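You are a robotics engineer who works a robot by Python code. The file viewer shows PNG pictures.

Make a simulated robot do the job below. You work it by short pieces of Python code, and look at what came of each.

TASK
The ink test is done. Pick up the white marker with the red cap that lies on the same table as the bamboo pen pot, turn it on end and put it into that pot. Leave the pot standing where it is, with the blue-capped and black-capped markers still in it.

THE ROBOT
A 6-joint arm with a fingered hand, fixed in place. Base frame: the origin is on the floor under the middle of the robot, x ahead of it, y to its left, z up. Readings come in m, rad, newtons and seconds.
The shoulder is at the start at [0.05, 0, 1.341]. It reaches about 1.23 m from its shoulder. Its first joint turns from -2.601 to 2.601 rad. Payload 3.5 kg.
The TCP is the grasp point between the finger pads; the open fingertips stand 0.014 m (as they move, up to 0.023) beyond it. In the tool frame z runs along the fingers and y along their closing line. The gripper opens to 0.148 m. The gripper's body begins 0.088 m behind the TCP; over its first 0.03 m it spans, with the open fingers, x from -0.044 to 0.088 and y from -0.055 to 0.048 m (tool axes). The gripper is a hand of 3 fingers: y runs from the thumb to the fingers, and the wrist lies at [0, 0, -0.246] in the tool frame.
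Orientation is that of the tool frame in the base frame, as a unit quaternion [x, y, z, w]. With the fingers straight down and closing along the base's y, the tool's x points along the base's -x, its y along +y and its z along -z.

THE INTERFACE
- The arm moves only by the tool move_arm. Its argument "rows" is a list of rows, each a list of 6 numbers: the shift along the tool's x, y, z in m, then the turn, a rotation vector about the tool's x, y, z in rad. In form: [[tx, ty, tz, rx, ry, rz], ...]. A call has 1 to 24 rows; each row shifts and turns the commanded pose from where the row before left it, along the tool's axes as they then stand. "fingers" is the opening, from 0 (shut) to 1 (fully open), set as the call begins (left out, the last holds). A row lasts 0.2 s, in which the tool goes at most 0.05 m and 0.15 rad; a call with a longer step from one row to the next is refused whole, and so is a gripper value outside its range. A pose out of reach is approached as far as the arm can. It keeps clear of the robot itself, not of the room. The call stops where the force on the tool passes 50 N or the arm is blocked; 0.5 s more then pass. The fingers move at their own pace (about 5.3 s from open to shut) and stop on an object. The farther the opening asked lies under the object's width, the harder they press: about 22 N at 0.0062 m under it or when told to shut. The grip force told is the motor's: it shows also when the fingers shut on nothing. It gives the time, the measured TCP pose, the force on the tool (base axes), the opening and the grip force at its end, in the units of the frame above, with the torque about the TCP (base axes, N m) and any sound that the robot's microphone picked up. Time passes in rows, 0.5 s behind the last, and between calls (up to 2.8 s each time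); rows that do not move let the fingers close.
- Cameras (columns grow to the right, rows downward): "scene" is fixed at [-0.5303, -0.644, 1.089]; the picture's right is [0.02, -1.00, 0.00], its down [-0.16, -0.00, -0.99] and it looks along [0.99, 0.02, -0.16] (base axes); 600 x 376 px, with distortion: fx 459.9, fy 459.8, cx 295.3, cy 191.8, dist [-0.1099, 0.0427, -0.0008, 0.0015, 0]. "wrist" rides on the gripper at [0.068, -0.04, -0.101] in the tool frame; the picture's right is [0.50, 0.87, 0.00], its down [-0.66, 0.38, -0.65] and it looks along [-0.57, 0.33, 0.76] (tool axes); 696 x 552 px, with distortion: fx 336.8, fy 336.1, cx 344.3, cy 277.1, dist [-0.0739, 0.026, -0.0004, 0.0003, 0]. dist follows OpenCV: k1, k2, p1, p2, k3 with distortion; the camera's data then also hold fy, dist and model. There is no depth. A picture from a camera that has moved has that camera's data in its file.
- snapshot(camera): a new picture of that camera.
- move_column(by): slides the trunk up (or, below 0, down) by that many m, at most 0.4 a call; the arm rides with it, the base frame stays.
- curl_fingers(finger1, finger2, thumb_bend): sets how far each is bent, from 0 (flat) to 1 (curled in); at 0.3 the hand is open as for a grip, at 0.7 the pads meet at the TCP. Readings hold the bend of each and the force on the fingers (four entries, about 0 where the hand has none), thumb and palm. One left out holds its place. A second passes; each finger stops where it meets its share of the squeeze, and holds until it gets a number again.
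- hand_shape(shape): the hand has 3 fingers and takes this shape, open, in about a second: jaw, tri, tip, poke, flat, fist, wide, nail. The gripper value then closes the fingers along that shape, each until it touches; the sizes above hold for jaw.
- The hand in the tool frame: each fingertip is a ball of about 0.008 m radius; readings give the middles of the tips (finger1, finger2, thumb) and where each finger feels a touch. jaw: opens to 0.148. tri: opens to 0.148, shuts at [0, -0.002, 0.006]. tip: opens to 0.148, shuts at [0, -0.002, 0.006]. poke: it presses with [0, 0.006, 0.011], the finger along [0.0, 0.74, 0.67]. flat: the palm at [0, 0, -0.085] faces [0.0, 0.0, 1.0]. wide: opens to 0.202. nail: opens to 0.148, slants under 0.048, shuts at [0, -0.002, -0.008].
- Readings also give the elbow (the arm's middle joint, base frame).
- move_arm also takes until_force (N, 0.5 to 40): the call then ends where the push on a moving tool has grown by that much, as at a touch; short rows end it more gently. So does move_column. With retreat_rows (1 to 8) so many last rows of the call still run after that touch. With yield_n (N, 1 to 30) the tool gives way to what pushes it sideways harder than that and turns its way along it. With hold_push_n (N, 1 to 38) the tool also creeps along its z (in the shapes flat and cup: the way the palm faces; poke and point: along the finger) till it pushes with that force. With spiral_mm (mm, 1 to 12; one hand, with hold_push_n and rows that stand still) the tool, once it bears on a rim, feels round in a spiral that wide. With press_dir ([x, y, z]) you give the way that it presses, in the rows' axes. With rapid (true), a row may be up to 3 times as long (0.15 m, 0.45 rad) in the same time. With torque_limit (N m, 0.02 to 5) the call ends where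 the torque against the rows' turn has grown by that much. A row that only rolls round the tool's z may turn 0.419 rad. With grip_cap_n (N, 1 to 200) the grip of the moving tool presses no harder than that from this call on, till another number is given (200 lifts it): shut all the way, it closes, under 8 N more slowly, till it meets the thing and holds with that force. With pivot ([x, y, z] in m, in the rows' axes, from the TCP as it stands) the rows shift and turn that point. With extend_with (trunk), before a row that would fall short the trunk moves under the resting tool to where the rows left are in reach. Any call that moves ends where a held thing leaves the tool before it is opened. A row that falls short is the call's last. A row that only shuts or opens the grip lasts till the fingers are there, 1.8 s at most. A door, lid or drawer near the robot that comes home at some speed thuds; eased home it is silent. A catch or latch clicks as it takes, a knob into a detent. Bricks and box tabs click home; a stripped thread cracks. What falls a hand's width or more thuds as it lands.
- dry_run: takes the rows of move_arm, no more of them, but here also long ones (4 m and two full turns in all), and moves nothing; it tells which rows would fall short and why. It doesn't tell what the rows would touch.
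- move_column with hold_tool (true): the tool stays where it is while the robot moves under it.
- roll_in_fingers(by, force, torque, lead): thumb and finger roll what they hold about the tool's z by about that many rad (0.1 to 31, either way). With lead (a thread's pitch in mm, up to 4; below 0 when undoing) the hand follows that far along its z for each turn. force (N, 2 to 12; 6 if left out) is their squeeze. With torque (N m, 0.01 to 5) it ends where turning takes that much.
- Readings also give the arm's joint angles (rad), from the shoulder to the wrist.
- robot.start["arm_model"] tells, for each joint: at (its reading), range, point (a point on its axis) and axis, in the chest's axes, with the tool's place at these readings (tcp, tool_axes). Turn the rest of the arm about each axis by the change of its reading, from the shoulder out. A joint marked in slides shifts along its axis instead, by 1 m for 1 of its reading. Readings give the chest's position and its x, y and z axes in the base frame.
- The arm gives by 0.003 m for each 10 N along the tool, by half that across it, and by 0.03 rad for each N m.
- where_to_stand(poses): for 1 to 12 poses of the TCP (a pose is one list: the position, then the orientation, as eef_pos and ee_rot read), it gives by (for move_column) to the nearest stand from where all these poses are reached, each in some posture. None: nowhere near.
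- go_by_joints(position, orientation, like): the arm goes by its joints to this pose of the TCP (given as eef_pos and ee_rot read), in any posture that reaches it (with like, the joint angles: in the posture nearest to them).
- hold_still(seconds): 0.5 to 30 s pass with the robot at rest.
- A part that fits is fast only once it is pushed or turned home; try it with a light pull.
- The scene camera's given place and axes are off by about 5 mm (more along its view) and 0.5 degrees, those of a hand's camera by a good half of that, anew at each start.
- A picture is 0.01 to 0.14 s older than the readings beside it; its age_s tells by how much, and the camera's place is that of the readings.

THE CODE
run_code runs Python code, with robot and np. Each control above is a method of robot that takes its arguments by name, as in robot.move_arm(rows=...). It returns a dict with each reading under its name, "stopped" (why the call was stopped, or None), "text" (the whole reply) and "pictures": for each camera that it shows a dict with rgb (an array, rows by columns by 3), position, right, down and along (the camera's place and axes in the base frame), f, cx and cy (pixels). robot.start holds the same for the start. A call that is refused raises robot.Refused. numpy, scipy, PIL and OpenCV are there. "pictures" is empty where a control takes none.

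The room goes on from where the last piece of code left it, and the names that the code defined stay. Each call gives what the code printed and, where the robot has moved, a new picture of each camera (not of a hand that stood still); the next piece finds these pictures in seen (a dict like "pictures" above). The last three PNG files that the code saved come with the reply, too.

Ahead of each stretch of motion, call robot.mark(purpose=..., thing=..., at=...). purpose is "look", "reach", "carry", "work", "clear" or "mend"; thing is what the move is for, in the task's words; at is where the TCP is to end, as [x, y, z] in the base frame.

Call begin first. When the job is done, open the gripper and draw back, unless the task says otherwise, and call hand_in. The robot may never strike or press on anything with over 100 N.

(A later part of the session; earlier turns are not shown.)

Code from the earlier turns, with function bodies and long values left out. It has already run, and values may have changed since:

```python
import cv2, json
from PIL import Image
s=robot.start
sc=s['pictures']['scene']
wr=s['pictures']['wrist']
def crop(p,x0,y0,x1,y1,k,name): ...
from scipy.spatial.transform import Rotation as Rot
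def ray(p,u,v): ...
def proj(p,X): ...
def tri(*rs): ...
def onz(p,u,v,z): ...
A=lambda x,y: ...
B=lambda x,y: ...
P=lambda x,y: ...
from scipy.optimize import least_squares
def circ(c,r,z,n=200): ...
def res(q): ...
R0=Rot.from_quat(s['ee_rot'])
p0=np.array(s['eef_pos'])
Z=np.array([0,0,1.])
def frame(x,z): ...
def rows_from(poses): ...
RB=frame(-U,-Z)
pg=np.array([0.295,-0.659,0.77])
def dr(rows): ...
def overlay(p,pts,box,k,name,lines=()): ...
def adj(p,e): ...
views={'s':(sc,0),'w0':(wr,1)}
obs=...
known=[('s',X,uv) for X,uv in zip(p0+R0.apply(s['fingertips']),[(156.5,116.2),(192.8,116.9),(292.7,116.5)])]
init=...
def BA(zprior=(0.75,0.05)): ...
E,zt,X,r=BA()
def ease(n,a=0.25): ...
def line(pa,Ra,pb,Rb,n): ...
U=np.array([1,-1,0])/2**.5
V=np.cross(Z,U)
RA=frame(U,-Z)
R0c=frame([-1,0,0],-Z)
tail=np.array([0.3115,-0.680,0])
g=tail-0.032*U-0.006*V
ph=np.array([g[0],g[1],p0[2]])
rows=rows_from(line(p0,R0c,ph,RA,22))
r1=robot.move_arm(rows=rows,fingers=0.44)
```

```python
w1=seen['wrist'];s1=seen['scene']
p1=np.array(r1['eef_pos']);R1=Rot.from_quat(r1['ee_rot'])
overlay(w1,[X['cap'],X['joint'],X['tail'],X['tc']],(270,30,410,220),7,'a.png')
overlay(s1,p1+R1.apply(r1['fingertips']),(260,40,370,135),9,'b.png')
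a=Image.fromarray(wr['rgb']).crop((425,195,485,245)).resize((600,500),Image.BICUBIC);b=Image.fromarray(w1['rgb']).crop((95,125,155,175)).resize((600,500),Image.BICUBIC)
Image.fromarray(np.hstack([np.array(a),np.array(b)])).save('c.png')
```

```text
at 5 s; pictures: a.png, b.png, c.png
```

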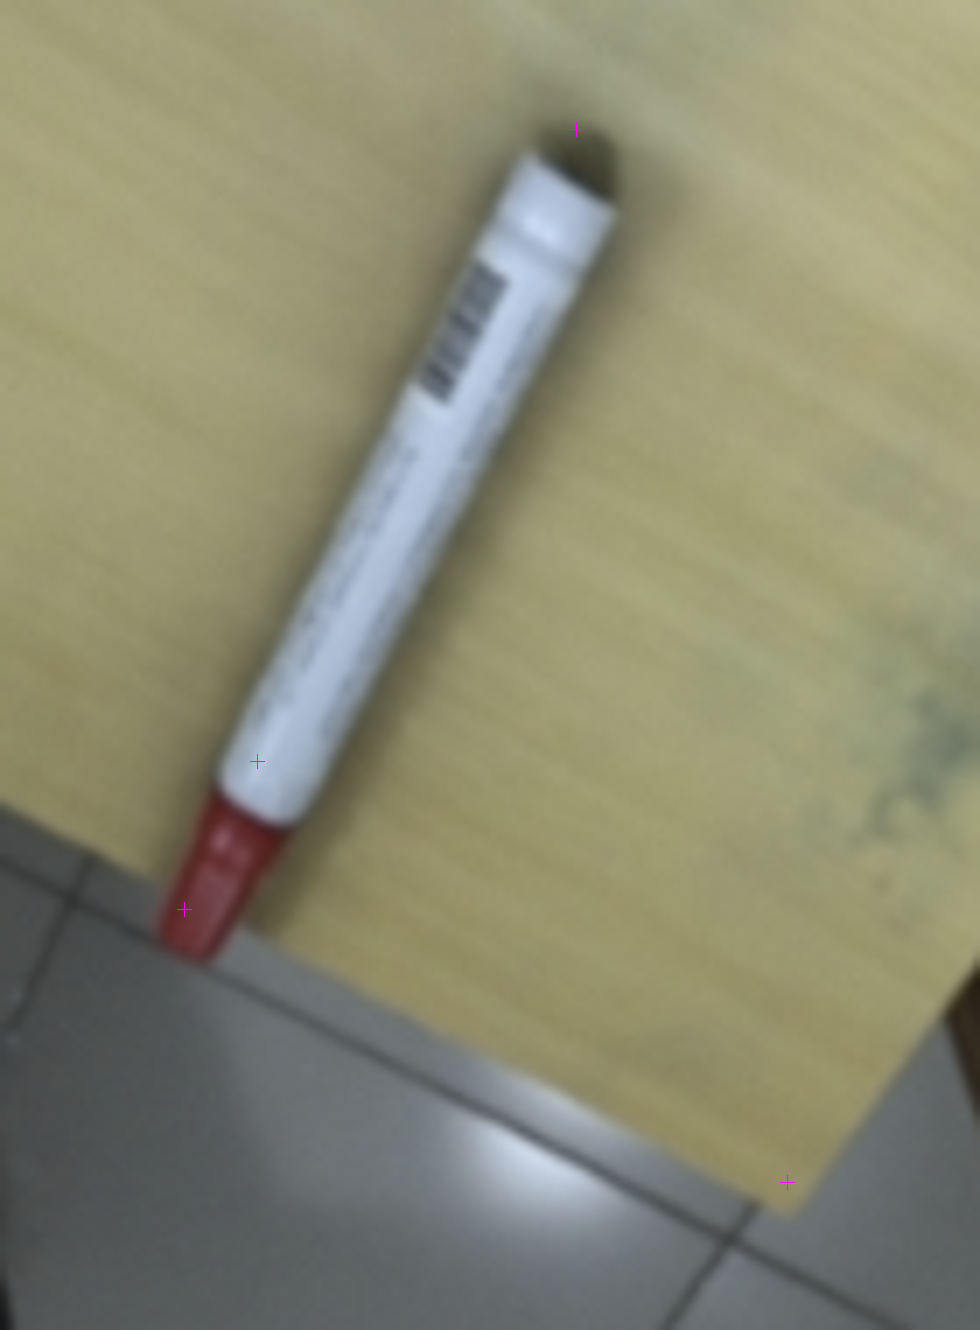

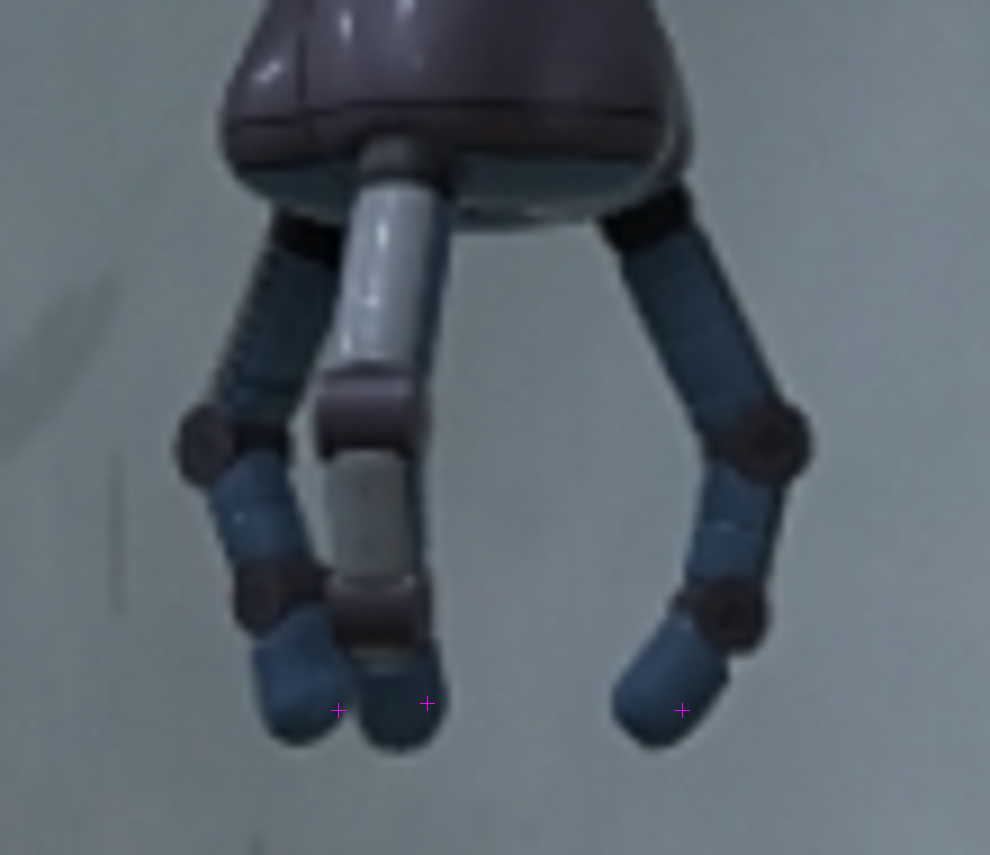

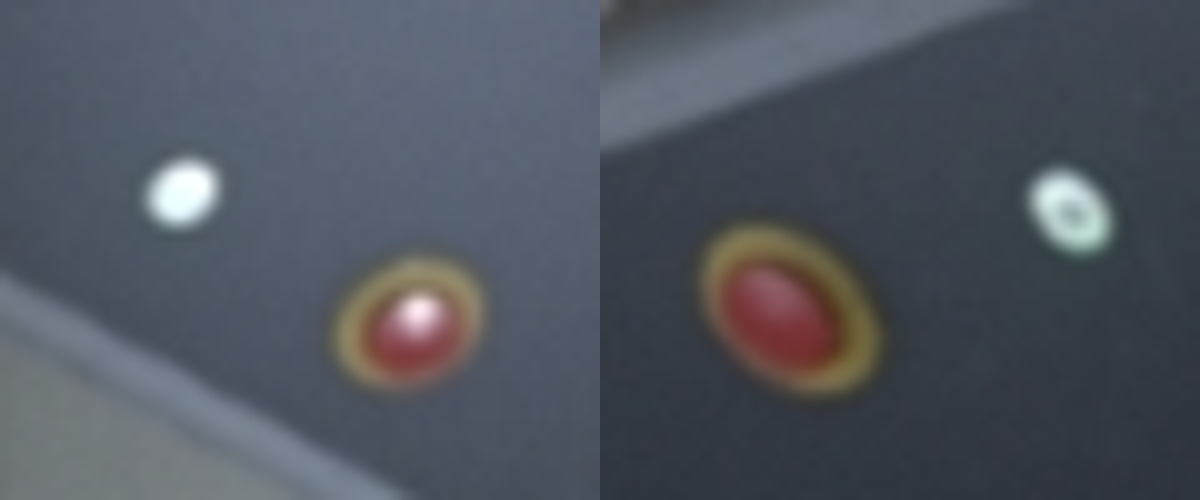

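```python
C7=lambda x,y:(270+x/7-.5,30+y/7-.5);C9=lambda x,y:(260+x/9-.5,40+y/9-.5)
views['w1']=(w1,1)
obs+=[('w1','tail',*C7(574,174)),('w1','joint',*C7(259,797)),('w1','cap',*C7(186,943)),('w1','tc',*C7(792,1222))]
known+=[('s',Xk,C9(*uv)) for Xk,uv in zip(p1+R1.apply(r1['fingertips']),[(654,707),(400,708),(300,707)])]
known+=[('w1',p1+R1.apply([-.0353,.0204,.006]),(343,326)),('w0',p0+R0.apply([-.071,.041,.006]),(343.5,377))]
E,zt,X,r=BA()
print(np.linalg.norm(X['p1']-X['p2']),np.linalg.norm(X['p2']-X['p3']),np.linalg.norm(X['p1']-X['p4']),np.linalg.norm(X['cap']-X['tail']))
for n in('tail','joint','cap'):print(n,R1.inv().apply(X[n]-p1).round(4))
wa=adj(w1,E[1])
print('dia',np.linalg.norm(onz(wa,*C7(352,500),zt+.01)-onz(wa,*C7(442,555),zt+.01)))
```

```text
E [[ 0.0028  0.0015 -0.0001  0.0015  0.0038 -0.0042]
 [-0.0005 -0.0022  0.0006  0.0009  0.0044  0.0012]] z 0.7511 +- 0.0019 cost 12.39788850306889
tc [ 0.1155 -0.6769  0.7511] [0.0008 0.0009]
p1 [ 0.3885 -0.6193  0.7511] [0.0021 0.0011]
p2 [ 0.6017 -0.4094  0.7511] [0.0037 0.002 ]
p3 [ 0.7518 -0.5585  0.7511] [0.0047 0.002 ]
p4 [ 0.5397 -0.7675  0.7511] [0.0059 0.002 ]
cap [ 0.2078 -0.5782  0.7611] [0.0008 0.0006]
joint [ 0.2304 -0.6006  0.7611] [0.0008 0.0006]
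tail [ 0.3111 -0.6806  0.7611] [0.0013 0.0009]
0.29920079018154094 0.21155375194799578 0.21164577506343535 0.14537944769918526
tail [ 0.0318 -0.0059  0.3345]
joint [-0.0817 -0.0051  0.3346]
cap [-0.1136 -0.0049  0.3346]
dia 0.01746682569902152
at 5 s; pictures: none, as the robot has not moved
```

```python
robot.mark(purpose='reach',thing='white marker with the red cap',at=[0.2842,-0.6628,0.766])
r2=robot.move_column(by=-0.318);print(r2['text'])
```

```text
time_s: 9.0
eef_pos: [0.2851, -0.663, 0.7759]
ee_rot: [0.923, -0.384, 0.001, -0.002]
force: [-0.3, -0.6, -0.3]
wrist_torque: [0.0, -0.03, 0.0]
gripper_width: 0.0655
gripper_force: 0.1
shape: jaw
bend: [0.53, 0.53, 0.52]
finger forces: [0.1, 0.0, 0.0, 0.1, 0.0, 0.0]
fingertips: [[0.0349, 0.0205, 0.0061], [-0.0352, 0.0191, 0.0049], [0.0, -0.0411, 0.0062]]
joint angles: [1.23, 0.0, 0.131, 0.131, 0.003, -1.571, 1.127]
elbow: [0.2504, -0.5647, 1.0229]
trunk travel left (down, up): [-0.538, 0.432]
chest position: [0.0, 0.0005, 1.0234]
chest axes: [[1.0, 0.0, 0.0001], [0.0, 1.0, 0.0001], [-0.0001, -0.0001, 1.0]]
at 9 s; pictures: scene, wrist
```

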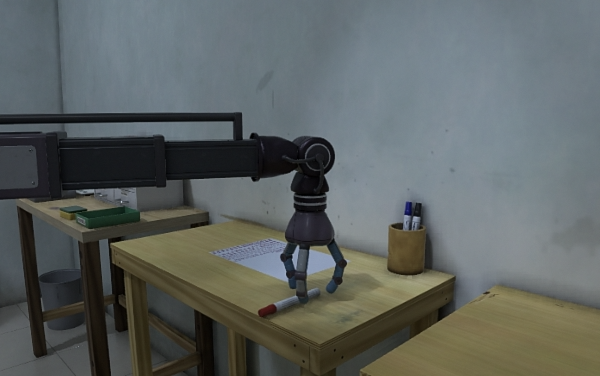

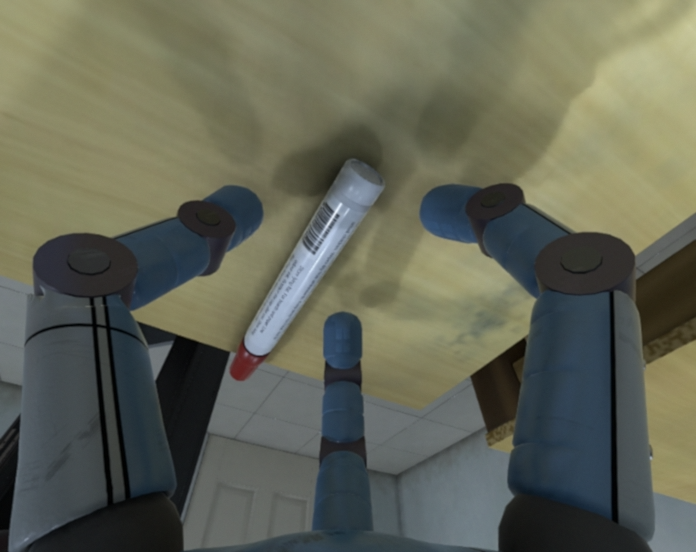

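```python
w2=seen['wrist'];s2=seen['scene']
p2=np.array(r2['eef_pos']);R2=Rot.from_quat(r2['ee_rot'])
def ring(c,ax,r,n=60):
    ax=np.array(ax,float)/np.linalg.norm(ax);a=np.cross(ax,[.3,.5,.8]);a/=np.linalg.norm(a);b=np.cross(ax,a)
    t=np.linspace(0,2*np.pi,n)[:,None];return np.array(c)+r*(np.cos(t)*a+np.sin(t)*b)
overlay(adj(w2,E[1]),[X['cap'],X['joint'],X['tail'],X['tc']],(210,140,450,430),5,'a.png',[ring(X['tail'],U,.009),ring(X['joint'],U,.009)])
overlay(adj(s2,E[0]),p2+R2.apply(r2['fingertips']),(245,230,365,330),9,'b.png')
```

```text
at 9 s; pictures: a.png, b.png
```

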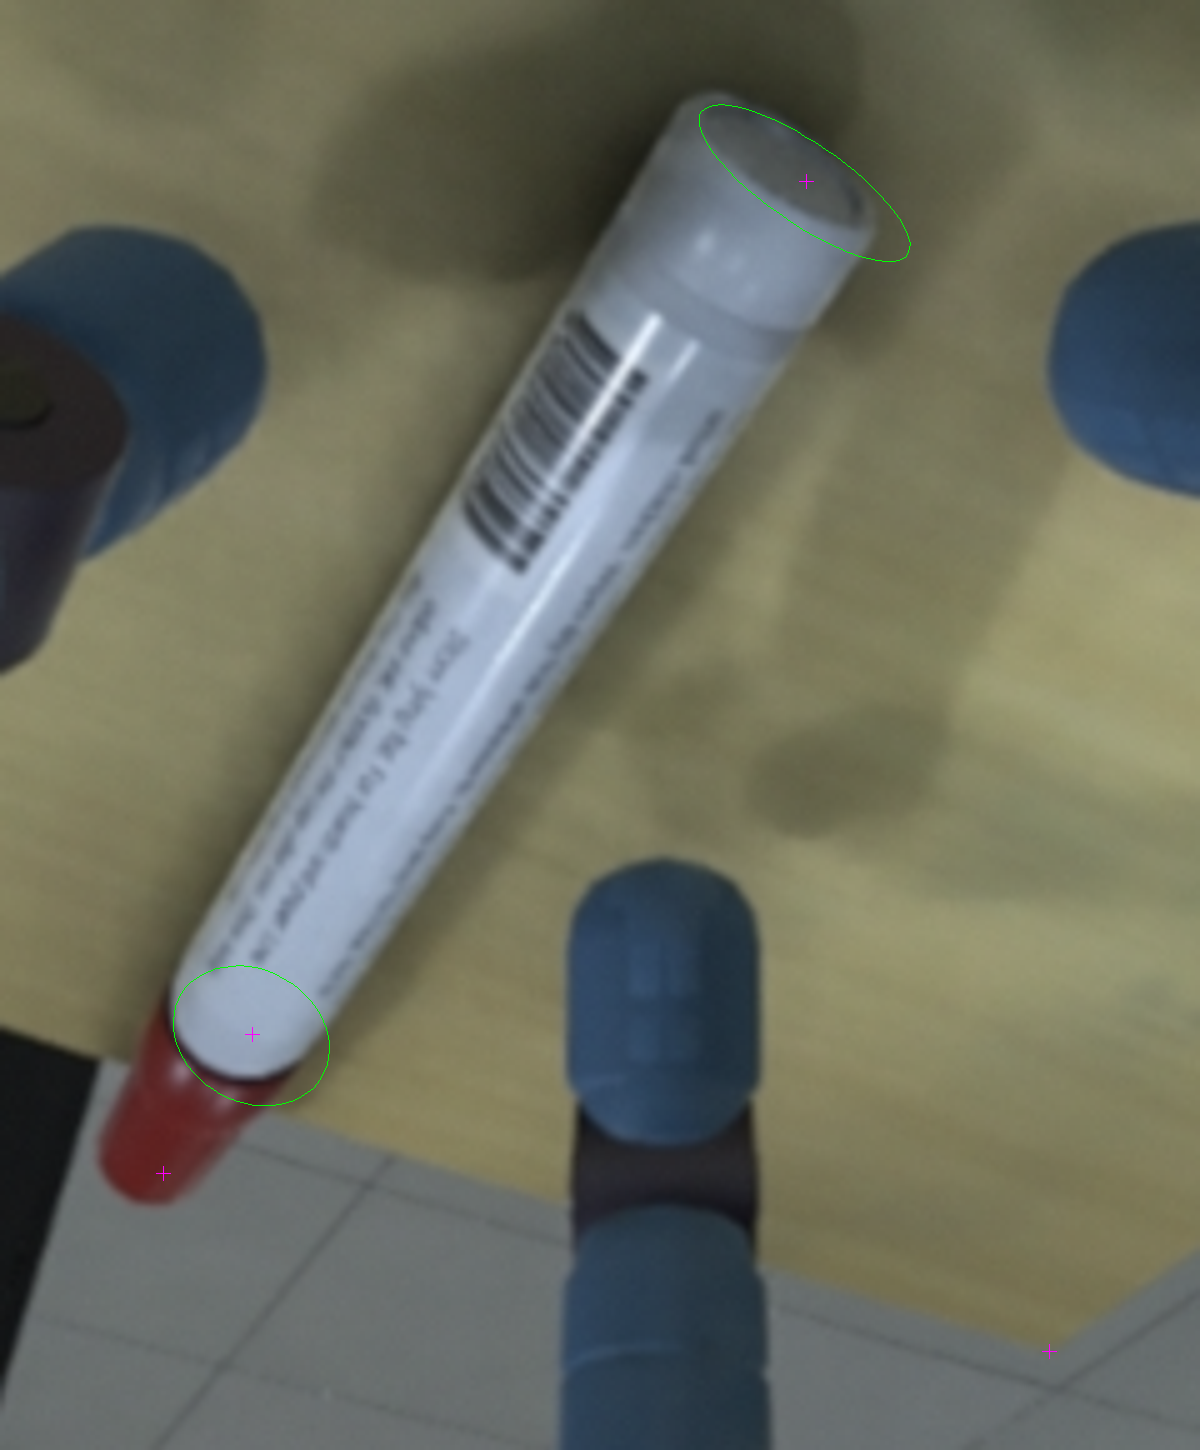

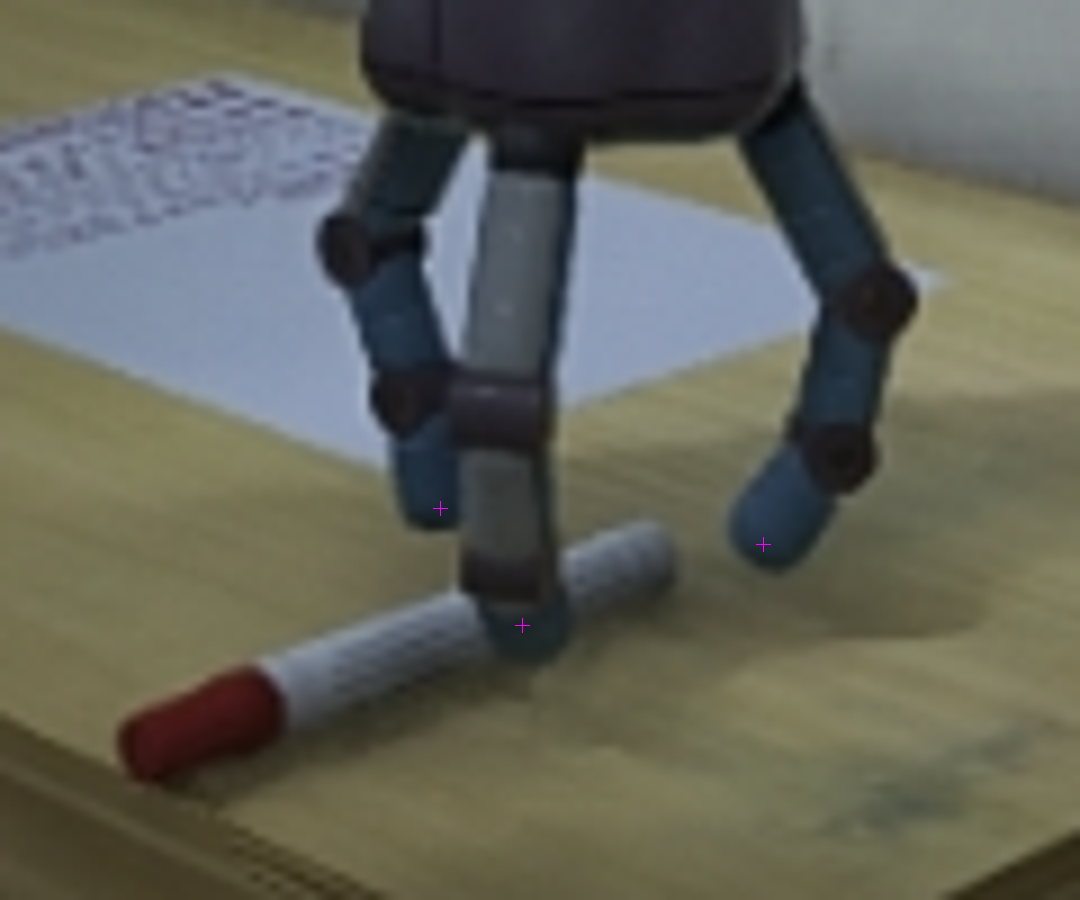

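```python
r3=robot.move_column(by=-0.013,until_force=2.0);print(r3['text'])
```

```text
time_s: 10.8
eef_pos: [0.2841, -0.6624, 0.765]
ee_rot: [0.923, -0.384, 0.001, -0.001]
force: [-0.3, -0.2, 3.9]
wrist_torque: [-0.05, 0.07, 0.05]
gripper_width: 0.0655
gripper_force: 0.0
shape: jaw
bend: [0.53, 0.53, 0.52]
finger forces: [2.0, 2.4, 0.0, 0.1, 0.1, 0.0]
fingertips: [[0.0349, 0.0205, 0.0061], [-0.0352, 0.0191, 0.0049], [0.0, -0.0411, 0.0062]]
touch: [[0.0336, 0.0217, 0.0148], [-0.0343, 0.0203, 0.0152], -]
joint angles: [1.23, 0.0, 0.131, 0.131, 0.002, -1.571, 1.127]
elbow: [0.2544, -0.5675, 1.0115]
trunk travel left (down, up): [-0.526, 0.444]
chest position: [0.0004, -0.0006, 1.0104]
chest axes: [[1.0, 0.0, 0.0001], [0.0, 1.0, -0.0002], [-0.0001, 0.0002, 1.0]]
stopped: the force on the tool changed by as much as was asked; the commanded pose is now the measured one
at 11 s; pictures: scene, wrist
```

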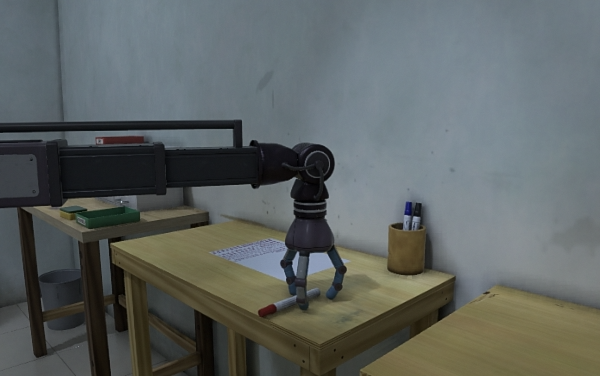

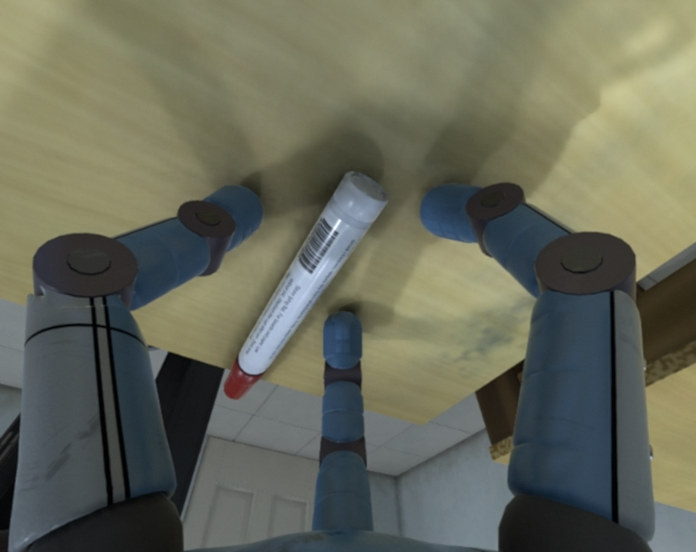

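```python
r4=robot.move_arm(rows=[[0,0,0,0,0,0]]*2,fingers=0.0,grip_cap_n=10);print(r4['text'])
```

```text
time_s: 13.7
eef_pos: [0.2842, -0.6624, 0.7648]
ee_rot: [0.923, -0.384, 0.001, -0.002]
force: [0.3, 0.2, 0.2]
mean force: [0.25, -0.33, 4.63]
wrist_torque: [0.01, 0.02, 0.01]
gripper_width: 0.0245
gripper_force: 10.0
shape: jaw
bend: [0.67, 0.66, 0.64]
finger forces: [5.1, 4.1, 0.0, 0.1, 8.7, 0.0]
fingertips: [[0.0116, 0.0103, 0.0028], [-0.0142, 0.0101, 0.0028], [0.0003, -0.0176, 0.0045]]
touch: [[0.012, 0.0052, 0.0046], [-0.0142, 0.0053, 0.0035], [0.0007, -0.0119, 0.0059]]
joint angles: [1.232, 0.0, 0.131, 0.131, 0.003, -1.571, 1.127]
elbow: [0.2506, -0.5693, 1.009]
joints allow a turn about the tool's z of: [1.745, -4.014]
trunk travel left (down, up): [-0.526, 0.444]
chest position: [0.0004, -0.0008, 1.0103]
chest axes: [[1.0, -0.0001, 0.0001], [0.0001, 1.0, 0.0], [-0.0001, 0.0, 1.0]]
at 14 s; pictures: scene, wrist
```

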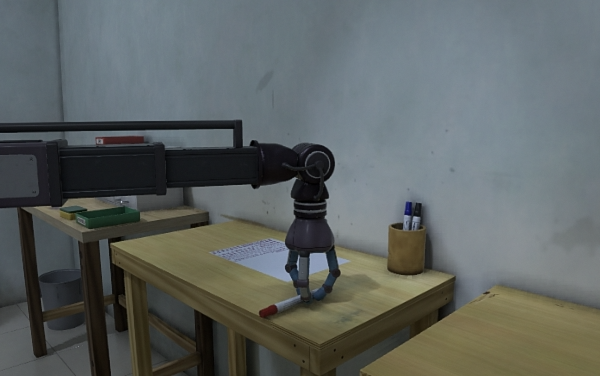

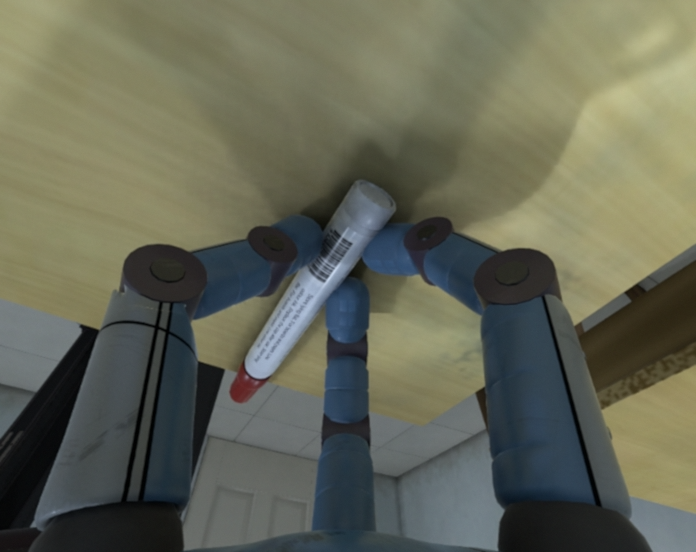

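```python
robot.mark(purpose='carry',thing='white marker with the red cap',at=[0.2842,-0.6624,0.815])
r5=robot.move_column(by=0.05);print(r5['text'])
sa=adj(sc,E[0]);zt=0.7503
def res(q):
    c=q[:2];r=q[2];h=q[3]
    b=proj(sa,circ(c,r,zt,720));t=proj(sa,circ(c,r,zt+h,720))
    return [b[:,0].min()-P(148,0)[0],b[:,0].max()-P(590,0)[0],b[:,1].max()-P(0,1022)[1],t[:,0].min()-P(167,0)[0],t[:,0].max()-P(615,0)[0],t[:,1].min()-P(0,388)[1],t[:,1].max()-P(0,503)[1]]
rr=least_squares(res,[.45,-.88,.04,.1],diff_step=1e-4);pot=rr.x;print(pot,'u,v',pot[:2]@U[:2],pot[:2]@V[:2])
for n,(a,b) in dict(blue=((408,140),(372,480)),black=((527,152),(485,480))).items():
    for x in (0.455,0.475,0.495):
        o,d=ray(sa,*P(*a));o2,d2=ray(sa,*P(*b));print(n,(o+d*(x-o[0])/d[0]).round(4),(o2+d2*(x-o2[0])/d2[0]).round(4))
print('wall u',[onz(sa,*A(*q),zt)@U for q in((700,370),(300,270),(1040,455),(1128,480))])
```

```text
time_s: 14.9
eef_pos: [0.2841, -0.6626, 0.8144]
ee_rot: [0.923, -0.384, 0.001, -0.002]
force: [-0.7, -0.5, -0.5]
wrist_torque: [-0.01, 0.0, 0.0]
gripper_width: 0.0246
gripper_force: 9.9
shape: jaw
bend: [0.68, 0.67, 0.64]
finger forces: [4.9, 3.9, 0.0, 0.0, 8.7, 0.0]
fingertips: [[0.0109, 0.0097, 0.0028], [-0.0128, 0.0108, 0.003], [0.0003, -0.0176, 0.0045]]
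touch: [[0.0114, 0.0043, 0.0039], [-0.0129, 0.0046, 0.0035], [-0.0001, -0.0127, 0.0056]]
joint angles: [1.232, 0.0, 0.131, 0.131, 0.003, -1.571, 1.127]
elbow: [0.25, -0.5675, 1.0603]
trunk travel left (down, up): [-0.576, 0.394]
chest position: [-0.0006, 0.0001, 1.0607]
chest axes: [[1.0, 0.0, 0.0001], [0.0, 1.0, 0.0001], [-0.0001, -0.0001, 1.0]]
[ 0.4811398  -0.88803995  0.0417239   0.09964601] u,v 0.9681562876185409 -0.2877218514345
blue [ 0.455  -0.8823  0.9128] [ 0.455  -0.8786  0.8493]
blue [ 0.475  -0.8871  0.9093] [ 0.475  -0.8833  0.8444]
blue [ 0.495  -0.8919  0.9057] [ 0.495  -0.888   0.8396]
black [ 0.455  -0.9043  0.9107] [ 0.455  -0.8995  0.8493]
black [ 0.475  -0.9095  0.9071] [ 0.475  -0.9047  0.8445]
black [ 0.495  -0.9147  0.9035] [ 0.495  -0.9098  0.8397]
wall u [np.float64(1.008263559293898), np.float64(1.0038087865724228), np.float64(1.0094656408219151), np.float64(1.005788685559745)]
at 15 s; pictures: scene, wrist
```

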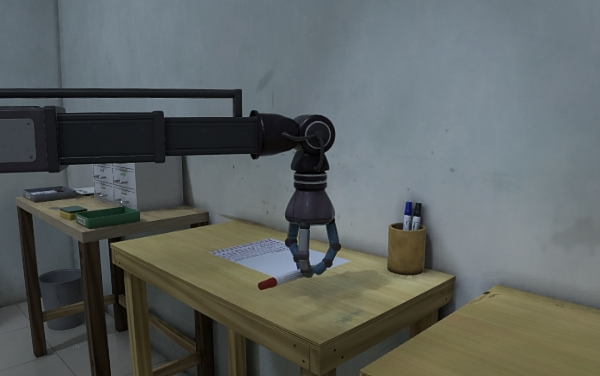

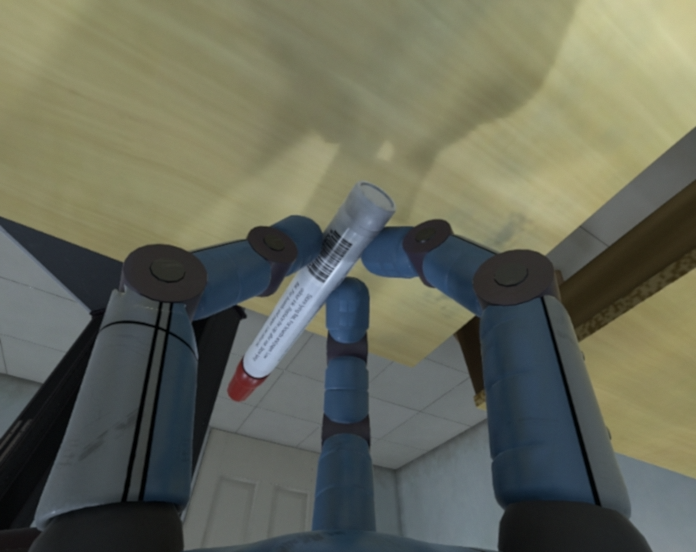

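```python
L=0.2456
p5=np.array(r5['eef_pos']);R5=Rot.from_quat(r5['ee_rot'])
RI=frame(Z,U)
wa_=p5+R5.apply([0,0,-L])
tgt=0.945*U-0.288*V
wb=np.r_[(tgt-L*U)[:2],wa_[2]]
poses=[(w+R.apply([0,0,L]),R) for w,R in line(wa_,R5,wb,RI,20)]
rows=rows_from(poses)
tips=np.array([p+R.apply([-.116,-.003,.016]) for p,R in poses])
print(np.c_[tips@U,tips[:,2]].round(3).tolist())
a=np.array(rows);print(np.linalg.norm(a[:,:3],axis=1).max(),np.linalg.norm(a[:,3:],axis=1).max(),poses[-1][0])
t=dr(rows);print(t)
if t.startswith('every'):
    robot.mark(purpose='carry',thing='white marker with the red cap',at=[float(x) for x in poses[-1][0]])
    r6=robot.move_arm(rows=rows);print(r6['text'])
```

```text
[[0.553, 0.798], [0.556, 0.797], [0.565, 0.794], [0.58, 0.789], [0.602, 0.783], [0.63, 0.777], [0.662, 0.774], [0.694, 0.774], [0.726, 0.777], [0.757, 0.784], [0.787, 0.793], [0.817, 0.805], [0.845, 0.82], [0.871, 0.838], [0.895, 0.858], [0.917, 0.88], [0.935, 0.902], [0.947, 0.92], [0.955, 0.933], [0.96, 0.941], [0.961, 0.944]]
0.027649377199203757 0.10469910645830763 [ 0.46456916 -0.87186266  1.05999754]
every row is in reach
time_s: 19.4
eef_pos: [0.466, -0.8718, 1.0612]
ee_rot: [0.654, -0.269, 0.654, 0.27]
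force: [0.9, -0.2, -0.4]
wrist_torque: [0.0, 0.01, -0.03]
gripper_width: 0.0246
gripper_force: 10.2
shape: jaw
bend: [0.68, 0.67, 0.64]
finger forces: [4.8, 3.8, 0.1, 0.0, 8.6, 0.1]
fingertips: [[0.0109, 0.0097, 0.0028], [-0.0125, 0.0101, 0.0015], [0.0003, -0.0176, 0.0045]]
touch: [[0.0108, 0.0044, 0.0038], [-0.0128, 0.0032, 0.0035], [0.0, -0.0114, 0.0058]]
joint angles: [1.237, 0.0, 0.15, 0.15, 1.571, -0.456, 0.002]
elbow: [0.2618, -0.6032, 1.0617]
joints allow a turn about the tool's z of: [2.967, -2.967]
trunk travel left (down, up): [-0.576, 0.394]
chest position: [-0.0006, 0.0001, 1.0607]
chest axes: [[1.0, 0.0, 0.0001], [0.0, 1.0, 0.0001], [-0.0001, -0.0001, 1.0]]
at 19 s; pictures: scene, wrist
```

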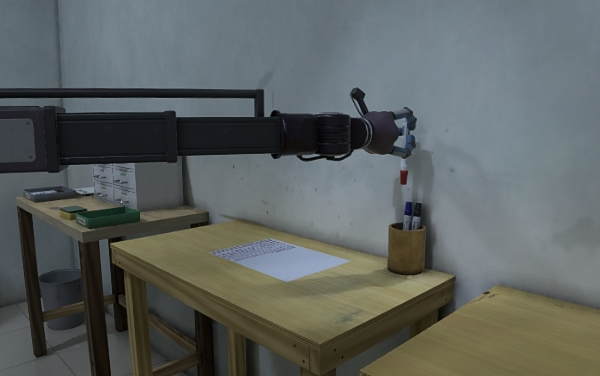

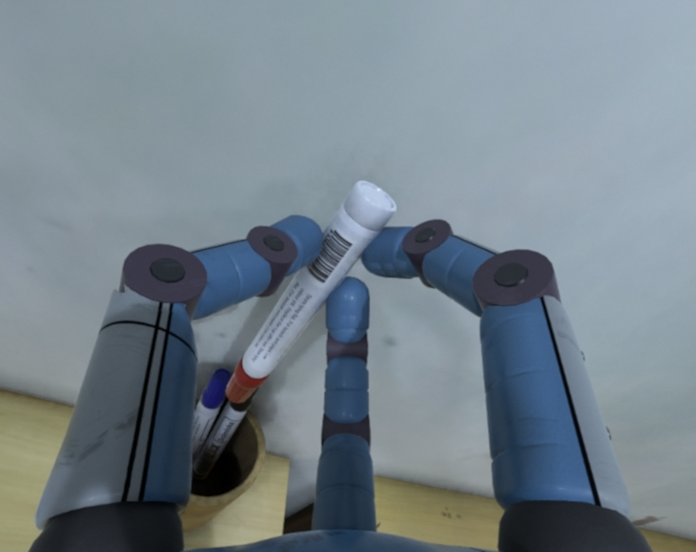

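```python
w6=seen['wrist'];s6=seen['scene'];p6=np.array(r6['eef_pos']);R6=Rot.from_quat(r6['ee_rot'])
w6a=adj(w6,E[1]);s6a=adj(s6,E[0])
w6b=dict(w6a);w6b['rgb']=(255*(w6['rgb']/255.)**.6).astype(np.uint8)
overlay(w6b,[],(160,345,310,545),7,'a.png',[circ(pot,pot[2],zt+pot[3]),circ(pot,pot[2],zt)])
overlay(s6a,p6+R6.apply(r6['fingertips']),(350,95,460,285),7,'b.png')
```

```text
at 19 s; pictures: a.png, b.png
```

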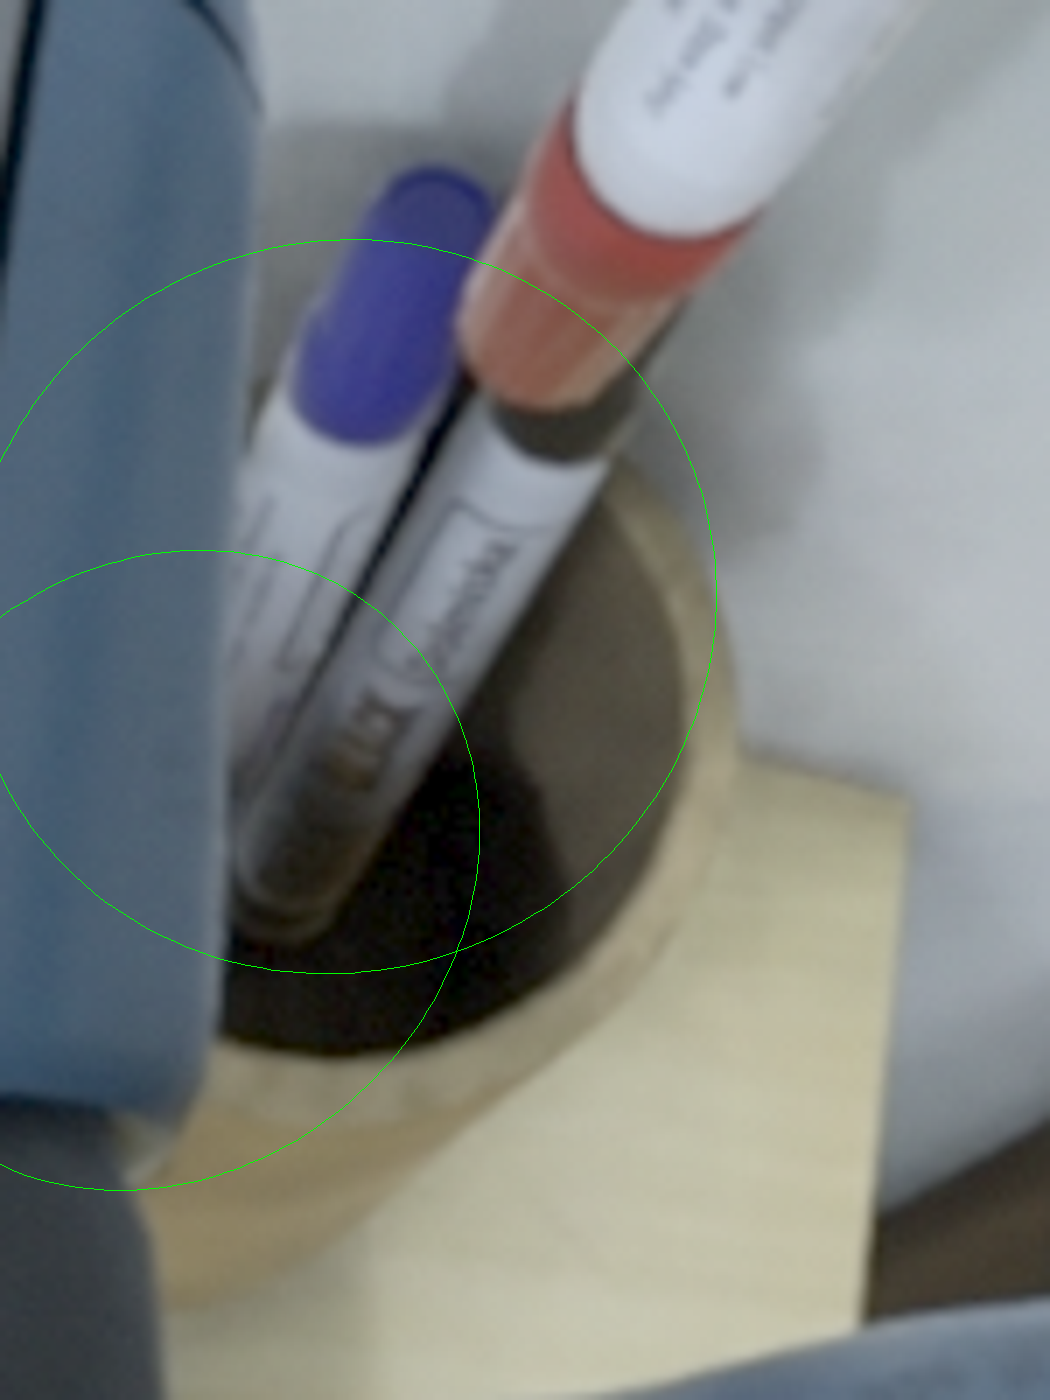

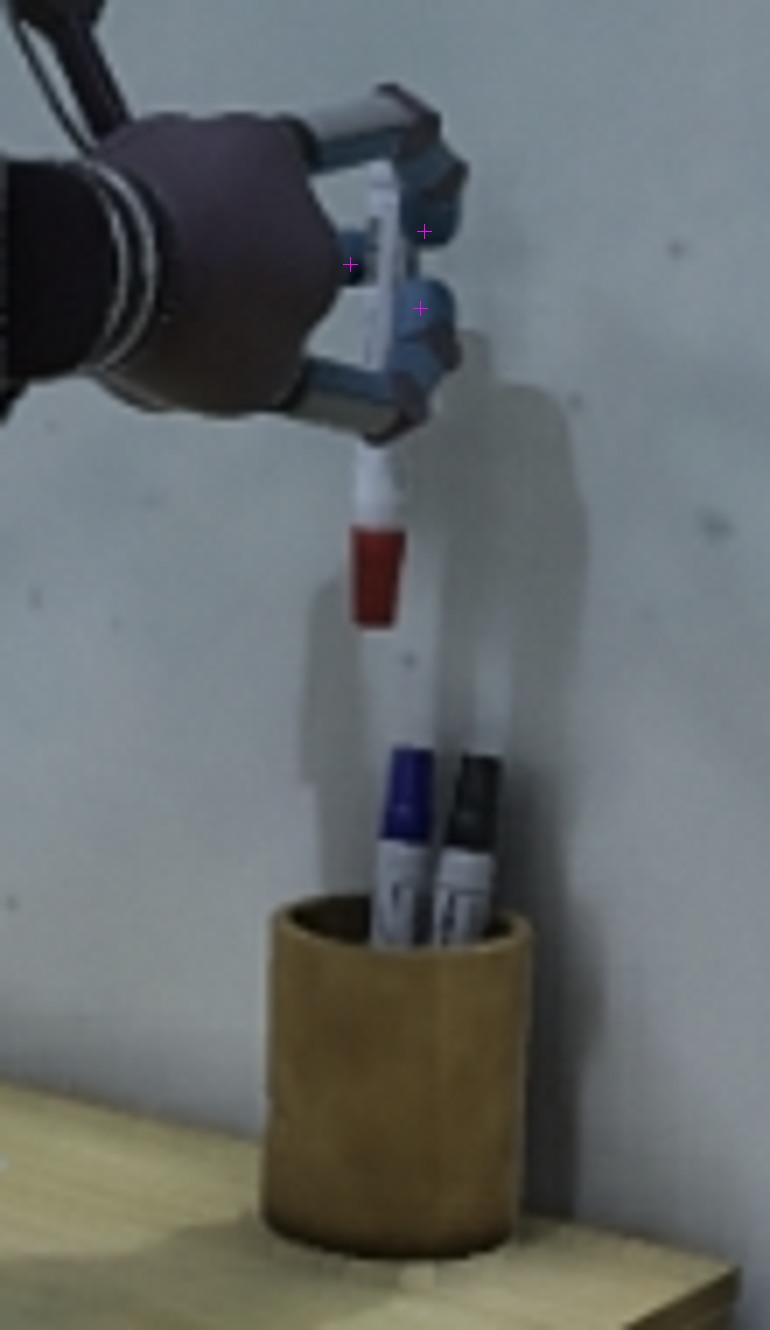

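```python
D7=lambda x,y:(160+x/7-.5,345+y/7-.5);S7=lambda x,y:(350+x/7-.5,95+y/7-.5);W5=lambda x,y:(210+x/5-.5,140+y/5-.5);S9=lambda x,y:(245+x/9-.5,230+y/9-.5)
views['w2']=(w2,1);views['w6']=(w6,1)
init['tc2']=(.43,-.98,0)
for n in('cap','joint','tail'):init[n]=init[n][:2]+(.009,)
obs+=[('w2','tc',*W5(1050,1355)),('w2','tail',*W5(783,168)),('w2','joint',*W5(245,1008)),('w2','cap',*W5(150,1158)),('w6','tc2',*D7(908,797)),('s','tc2',*S7(740,1266))]
known+=[('s',Xk,S9(*uv)) for Xk,uv in zip(p2+R2.apply(r2['fingertips']),[(768,535),(523,622),(438,495)])]
known+=[('s',Xk,S7(*uv)) for Xk,uv in zip(p6+R6.apply(r6['fingertips'][:2]),[(427,222),(422,302)])]
E,zt_,X,r=BA((0.7503,0.0007))
w6a=adj(w6,E[1]);s6a=adj(s6,E[0]);sa=s6a
inner=[(603,500),(655,580),(685,700),(672,820),(620,920),(540,995),(440,1043),(340,1056),(230,1042)]
outer=[(625,455),(690,530),(730,630),(740,740),(440,1110),(340,1125),(230,1110)]
def res2(q):
    out=list(np.array(res(q))/.7)
    for pts,rad,w in((inner,q[4],.0006),(outer,q[2],.001)):
        for a in pts:
            o,d=ray(w6a,*D7(*a));x=o+d*(zt+q[3]-o[2])/d[2];out.append((np.linalg.norm(x[:2]-q[:2])-rad)/w)
    return out
rr=least_squares(res2,[.47,-.88,.041,.1,.035],diff_step=1e-4);pot=rr.x;print(pot.round(4),rr.fun.round(1))
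pc=np.r_[pot[:2],0]
rel=lambda x:np.array([(x-pc)@U,(x-pc)@V,x[2]]).round(4)
for n,a,b in [('held tip',(374,627),(545,328)),('held joint',(379,528),(682,128)),('blue top',(412,750),(437,222)),('blue joint',(404,836),(368,372)),('black joint',(469,846),(562,392))]:
    x,e=tri(ray(s6a,*S7(*a)),ray(w6a,*D7(*b)));print(n,x,e,rel(x))
x,e=tri(ray(s6a,*S7(392,160)),ray(w6a,376,195));print('held tail',x,e,rel(x),'tcp',rel(p6))
print('black foot',rel(onz(w6a,*D7(283,890),.76)),rel(onz(w6a,*D7(283,890),.77)))
w6b=dict(w6a);w6b['rgb']=(255*(w6['rgb']/255.)**.4).astype(np.uint8)
overlay(w6b,[],(160,345,310,545),7,'a.png',[circ(pot,pot[2],zt+pot[3]),circ(pot,pot[4],zt+pot[3]),circ(pot,pot[2],zt),circ(pot,pot[4],zt+.01)])
```

```text
E [[ 0.0038  0.0006 -0.001  -0.0007  0.0023 -0.003 ]
 [-0.0004 -0.0013  0.0014  0.0049  0.0048 -0.0027]] z 0.7503 +- 0.0004 cost 22.399215819588672
tc [ 0.1155 -0.6773  0.7503] [0.0006 0.0004]
p1 [ 0.3877 -0.6187  0.7503] [0.0017 0.0009]
p2 [ 0.5982 -0.4088  0.7503] [0.0028 0.0015]
p3 [ 0.7482 -0.5571  0.7503] [0.0035 0.0015]
p4 [ 0.5359 -0.7663  0.7503] [0.0052 0.0017]
cap [ 0.2085 -0.5775  0.7593] [0.0005 0.0004]
joint [ 0.2318 -0.6006  0.7593] [0.0005 0.0004]
tail [ 0.3112 -0.6792  0.7593] [0.0007 0.0004]
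tc2 [ 0.4252 -0.9863  0.7503] [0.0009 0.0009]
[ 0.4668 -0.8834  0.041   0.1006  0.0347] [-0.6 -0.8  1.8 -0.3 -0.3  1.2 -0.3 -0.  -0.5 -0.5  0.2  0.3 -0.1 -0.1
 -0.2  1.  -0.1  0.4  0.3  0.2 -0.3 -0.3 -0.2]
held tip [ 0.4714 -0.8718  0.9464] [0.0, 0.0] [-0.005   0.0115  0.9464]
held joint [ 0.472  -0.8724  0.9779] [0.0001, 0.0001] [-0.0041  0.0115  0.9779]
blue top [ 0.4984 -0.8917  0.9021] [0.0003, 0.0003] [0.0282 0.0165 0.9021]
blue joint [ 0.4951 -0.8899  0.8743] [0.0001, 0.0001] [0.0246 0.0155 0.8743]
black joint [ 0.483  -0.9083  0.8736] [0.0, 0.0] [ 0.0291 -0.0061  0.8736]
held tail [ 0.4706 -0.8714  1.0912] [0.0012, 0.0012] [-0.0058  0.0112  1.0912] tcp [-0.0088  0.0077  1.0612]
black foot [ 0.0083 -0.0084  0.76  ] [ 0.0052 -0.0068  0.77  ]
at 19 s; pictures: a.png
```

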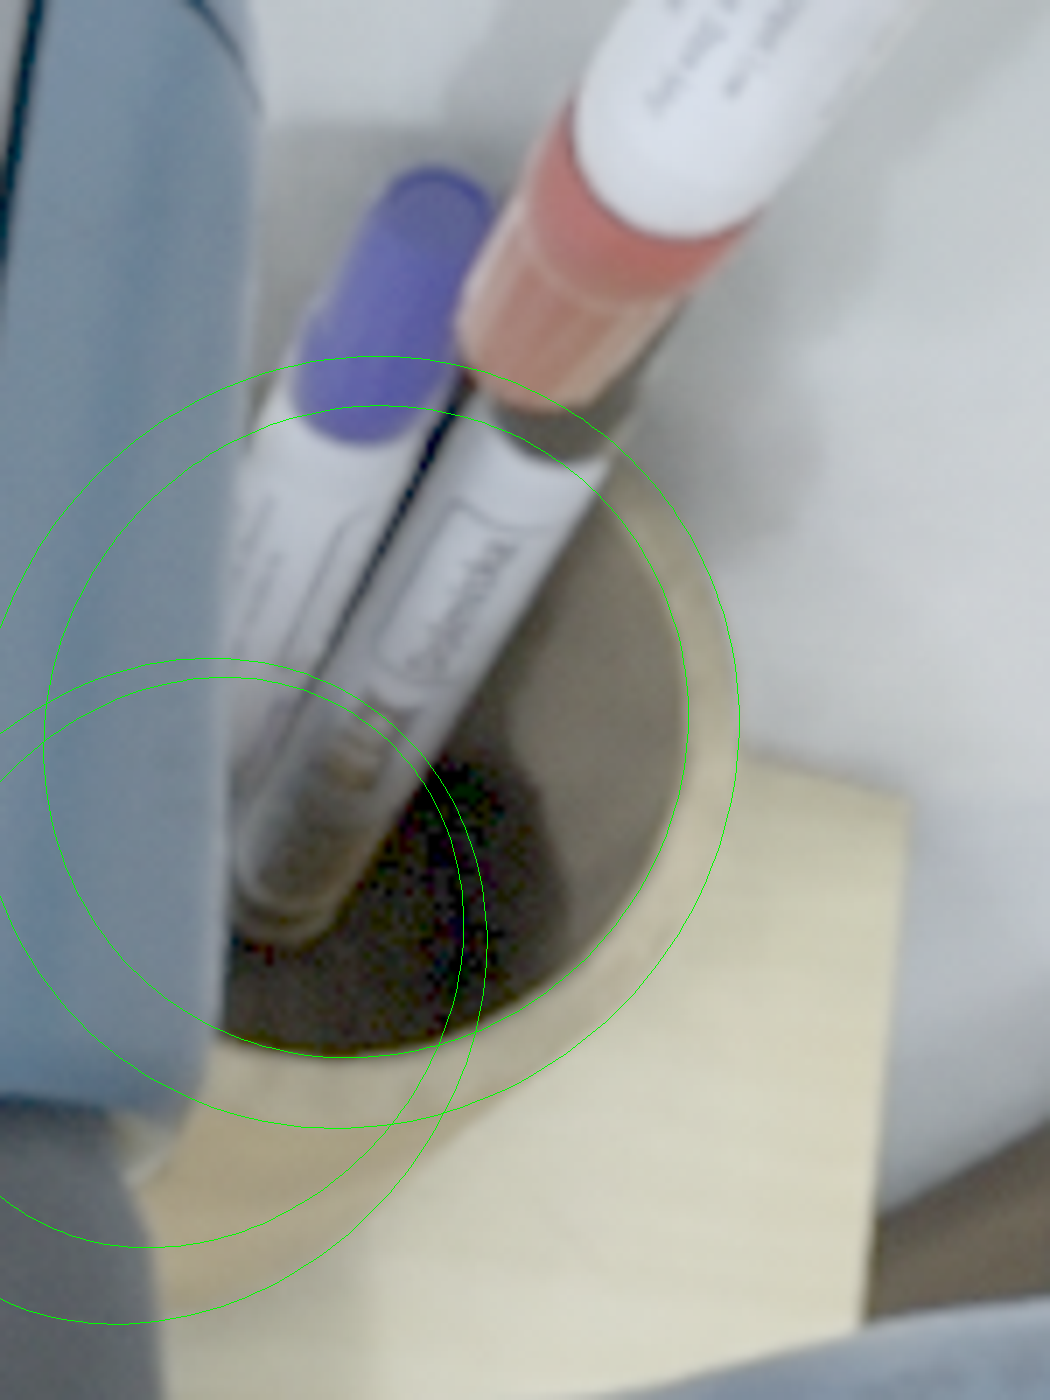

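```python
for n,a,b in [('distal',(432,350),(347,349)),('middle',(390,408),(346,432))]:
    x,e=tri(ray(s6a,*S7(*a)),ray(w6a,*b));print(n,R6.inv().apply(x-p6).round(4),e)
d=-0.012*U-0.010*V
robot.mark(purpose='carry',thing='white marker with the red cap',at=[float(p6[0]+d[0]),float(p6[1]+d[1]),0.902])
rows=rows_from(line(p6,RI,p6+d,RI,3))
r7=robot.move_arm(rows=rows);print(r7['eef_pos'],r7['stopped'])
if not r7['stopped']:
    r8=robot.move_column(by=-0.085);print(r8['text'])
```

```text
distal [-0.0276  0.0206 -0.0118] [0.0024, 0.0024]
middle [-0.0421  0.0265 -0.041 ] [0.0005, 0.0005]
[0.4495, -0.8706, 1.0604] None
time_s: 22.0
eef_pos: [0.45, -0.8708, 0.9765]
ee_rot: [0.653, -0.27, 0.653, 0.27]
force: [0.0, 0.1, -1.1]
wrist_torque: [-0.03, 0.0, 0.01]
gripper_width: 0.0246
gripper_force: 10.2
shape: jaw
bend: [0.68, 0.67, 0.64]
finger forces: [4.9, 3.8, 0.1, 0.0, 8.6, 0.0]
fingertips: [[0.0109, 0.0097, 0.0028], [-0.0125, 0.0101, 0.0015], [0.0003, -0.0176, 0.0045]]
touch: [[0.0112, 0.0049, 0.0035], [-0.013, 0.0038, 0.0052], [0.0, -0.012, 0.0062]]
joint angles: [1.258, 0.0, 0.147, 0.147, 1.571, -0.475, 0.0]
elbow: [0.2458, -0.6028, 0.9745]
trunk travel left (down, up): [-0.491, 0.479]
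chest position: [-0.0, -0.0007, 0.9754]
chest axes: [[1.0, 0.0, 0.0], [0.0, 1.0, 0.0001], [0.0, -0.0001, 1.0]]
at 22 s; pictures: scene, wrist
```

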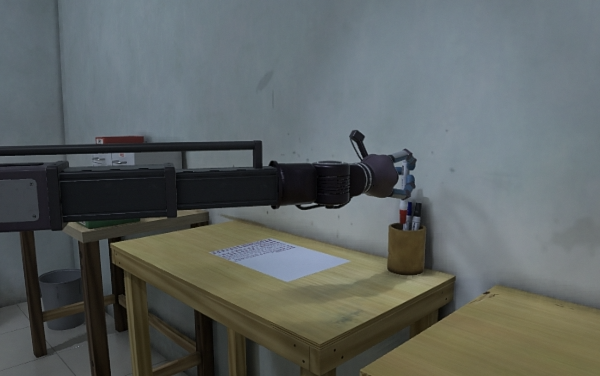

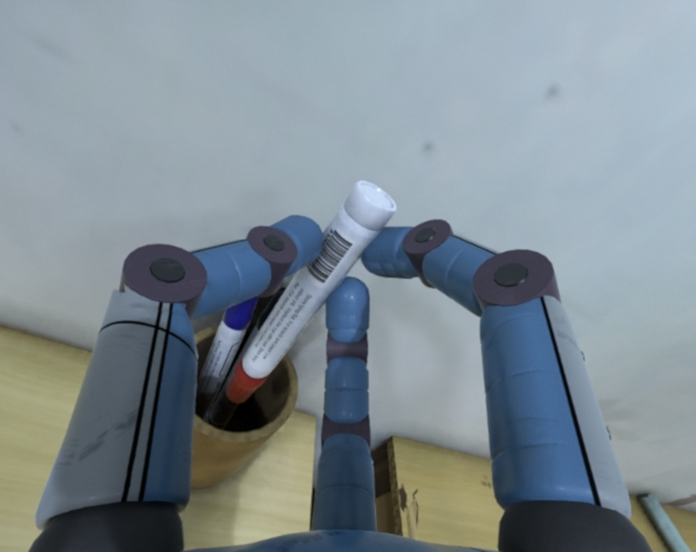

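```python
w8=adj(seen['wrist'],E[1]);s8=adj(seen['scene'],E[0]);p8=np.array(r8['eef_pos']);R8=Rot.from_quat(r8['ee_rot'])
tipT=R6.inv().apply(np.array([0.4714,-0.8718,0.9464])-p6);tip=p8+R8.apply(tipT);print(tipT,rel(tip))
w8['rgb']=(255*(w8['rgb']/255.)**.6).astype(np.uint8)
overlay(w8,[],(170,280,320,500),6,'a.png',[circ(pot,pot[2],zt+pot[3]),circ(pot,pot[4],zt+pot[3]),circ(tip,.009,.851),circ(tip,.009,.76)])
overlay(s8,[tip],(350,130,460,285),7,'b.png',[circ(pot,pot[4],zt+pot[3])])
```

```text
[-0.11479698 -0.00395448  0.00377044] [-0.017   0.001   0.8617]
at 22 s; pictures: a.png, b.png
```

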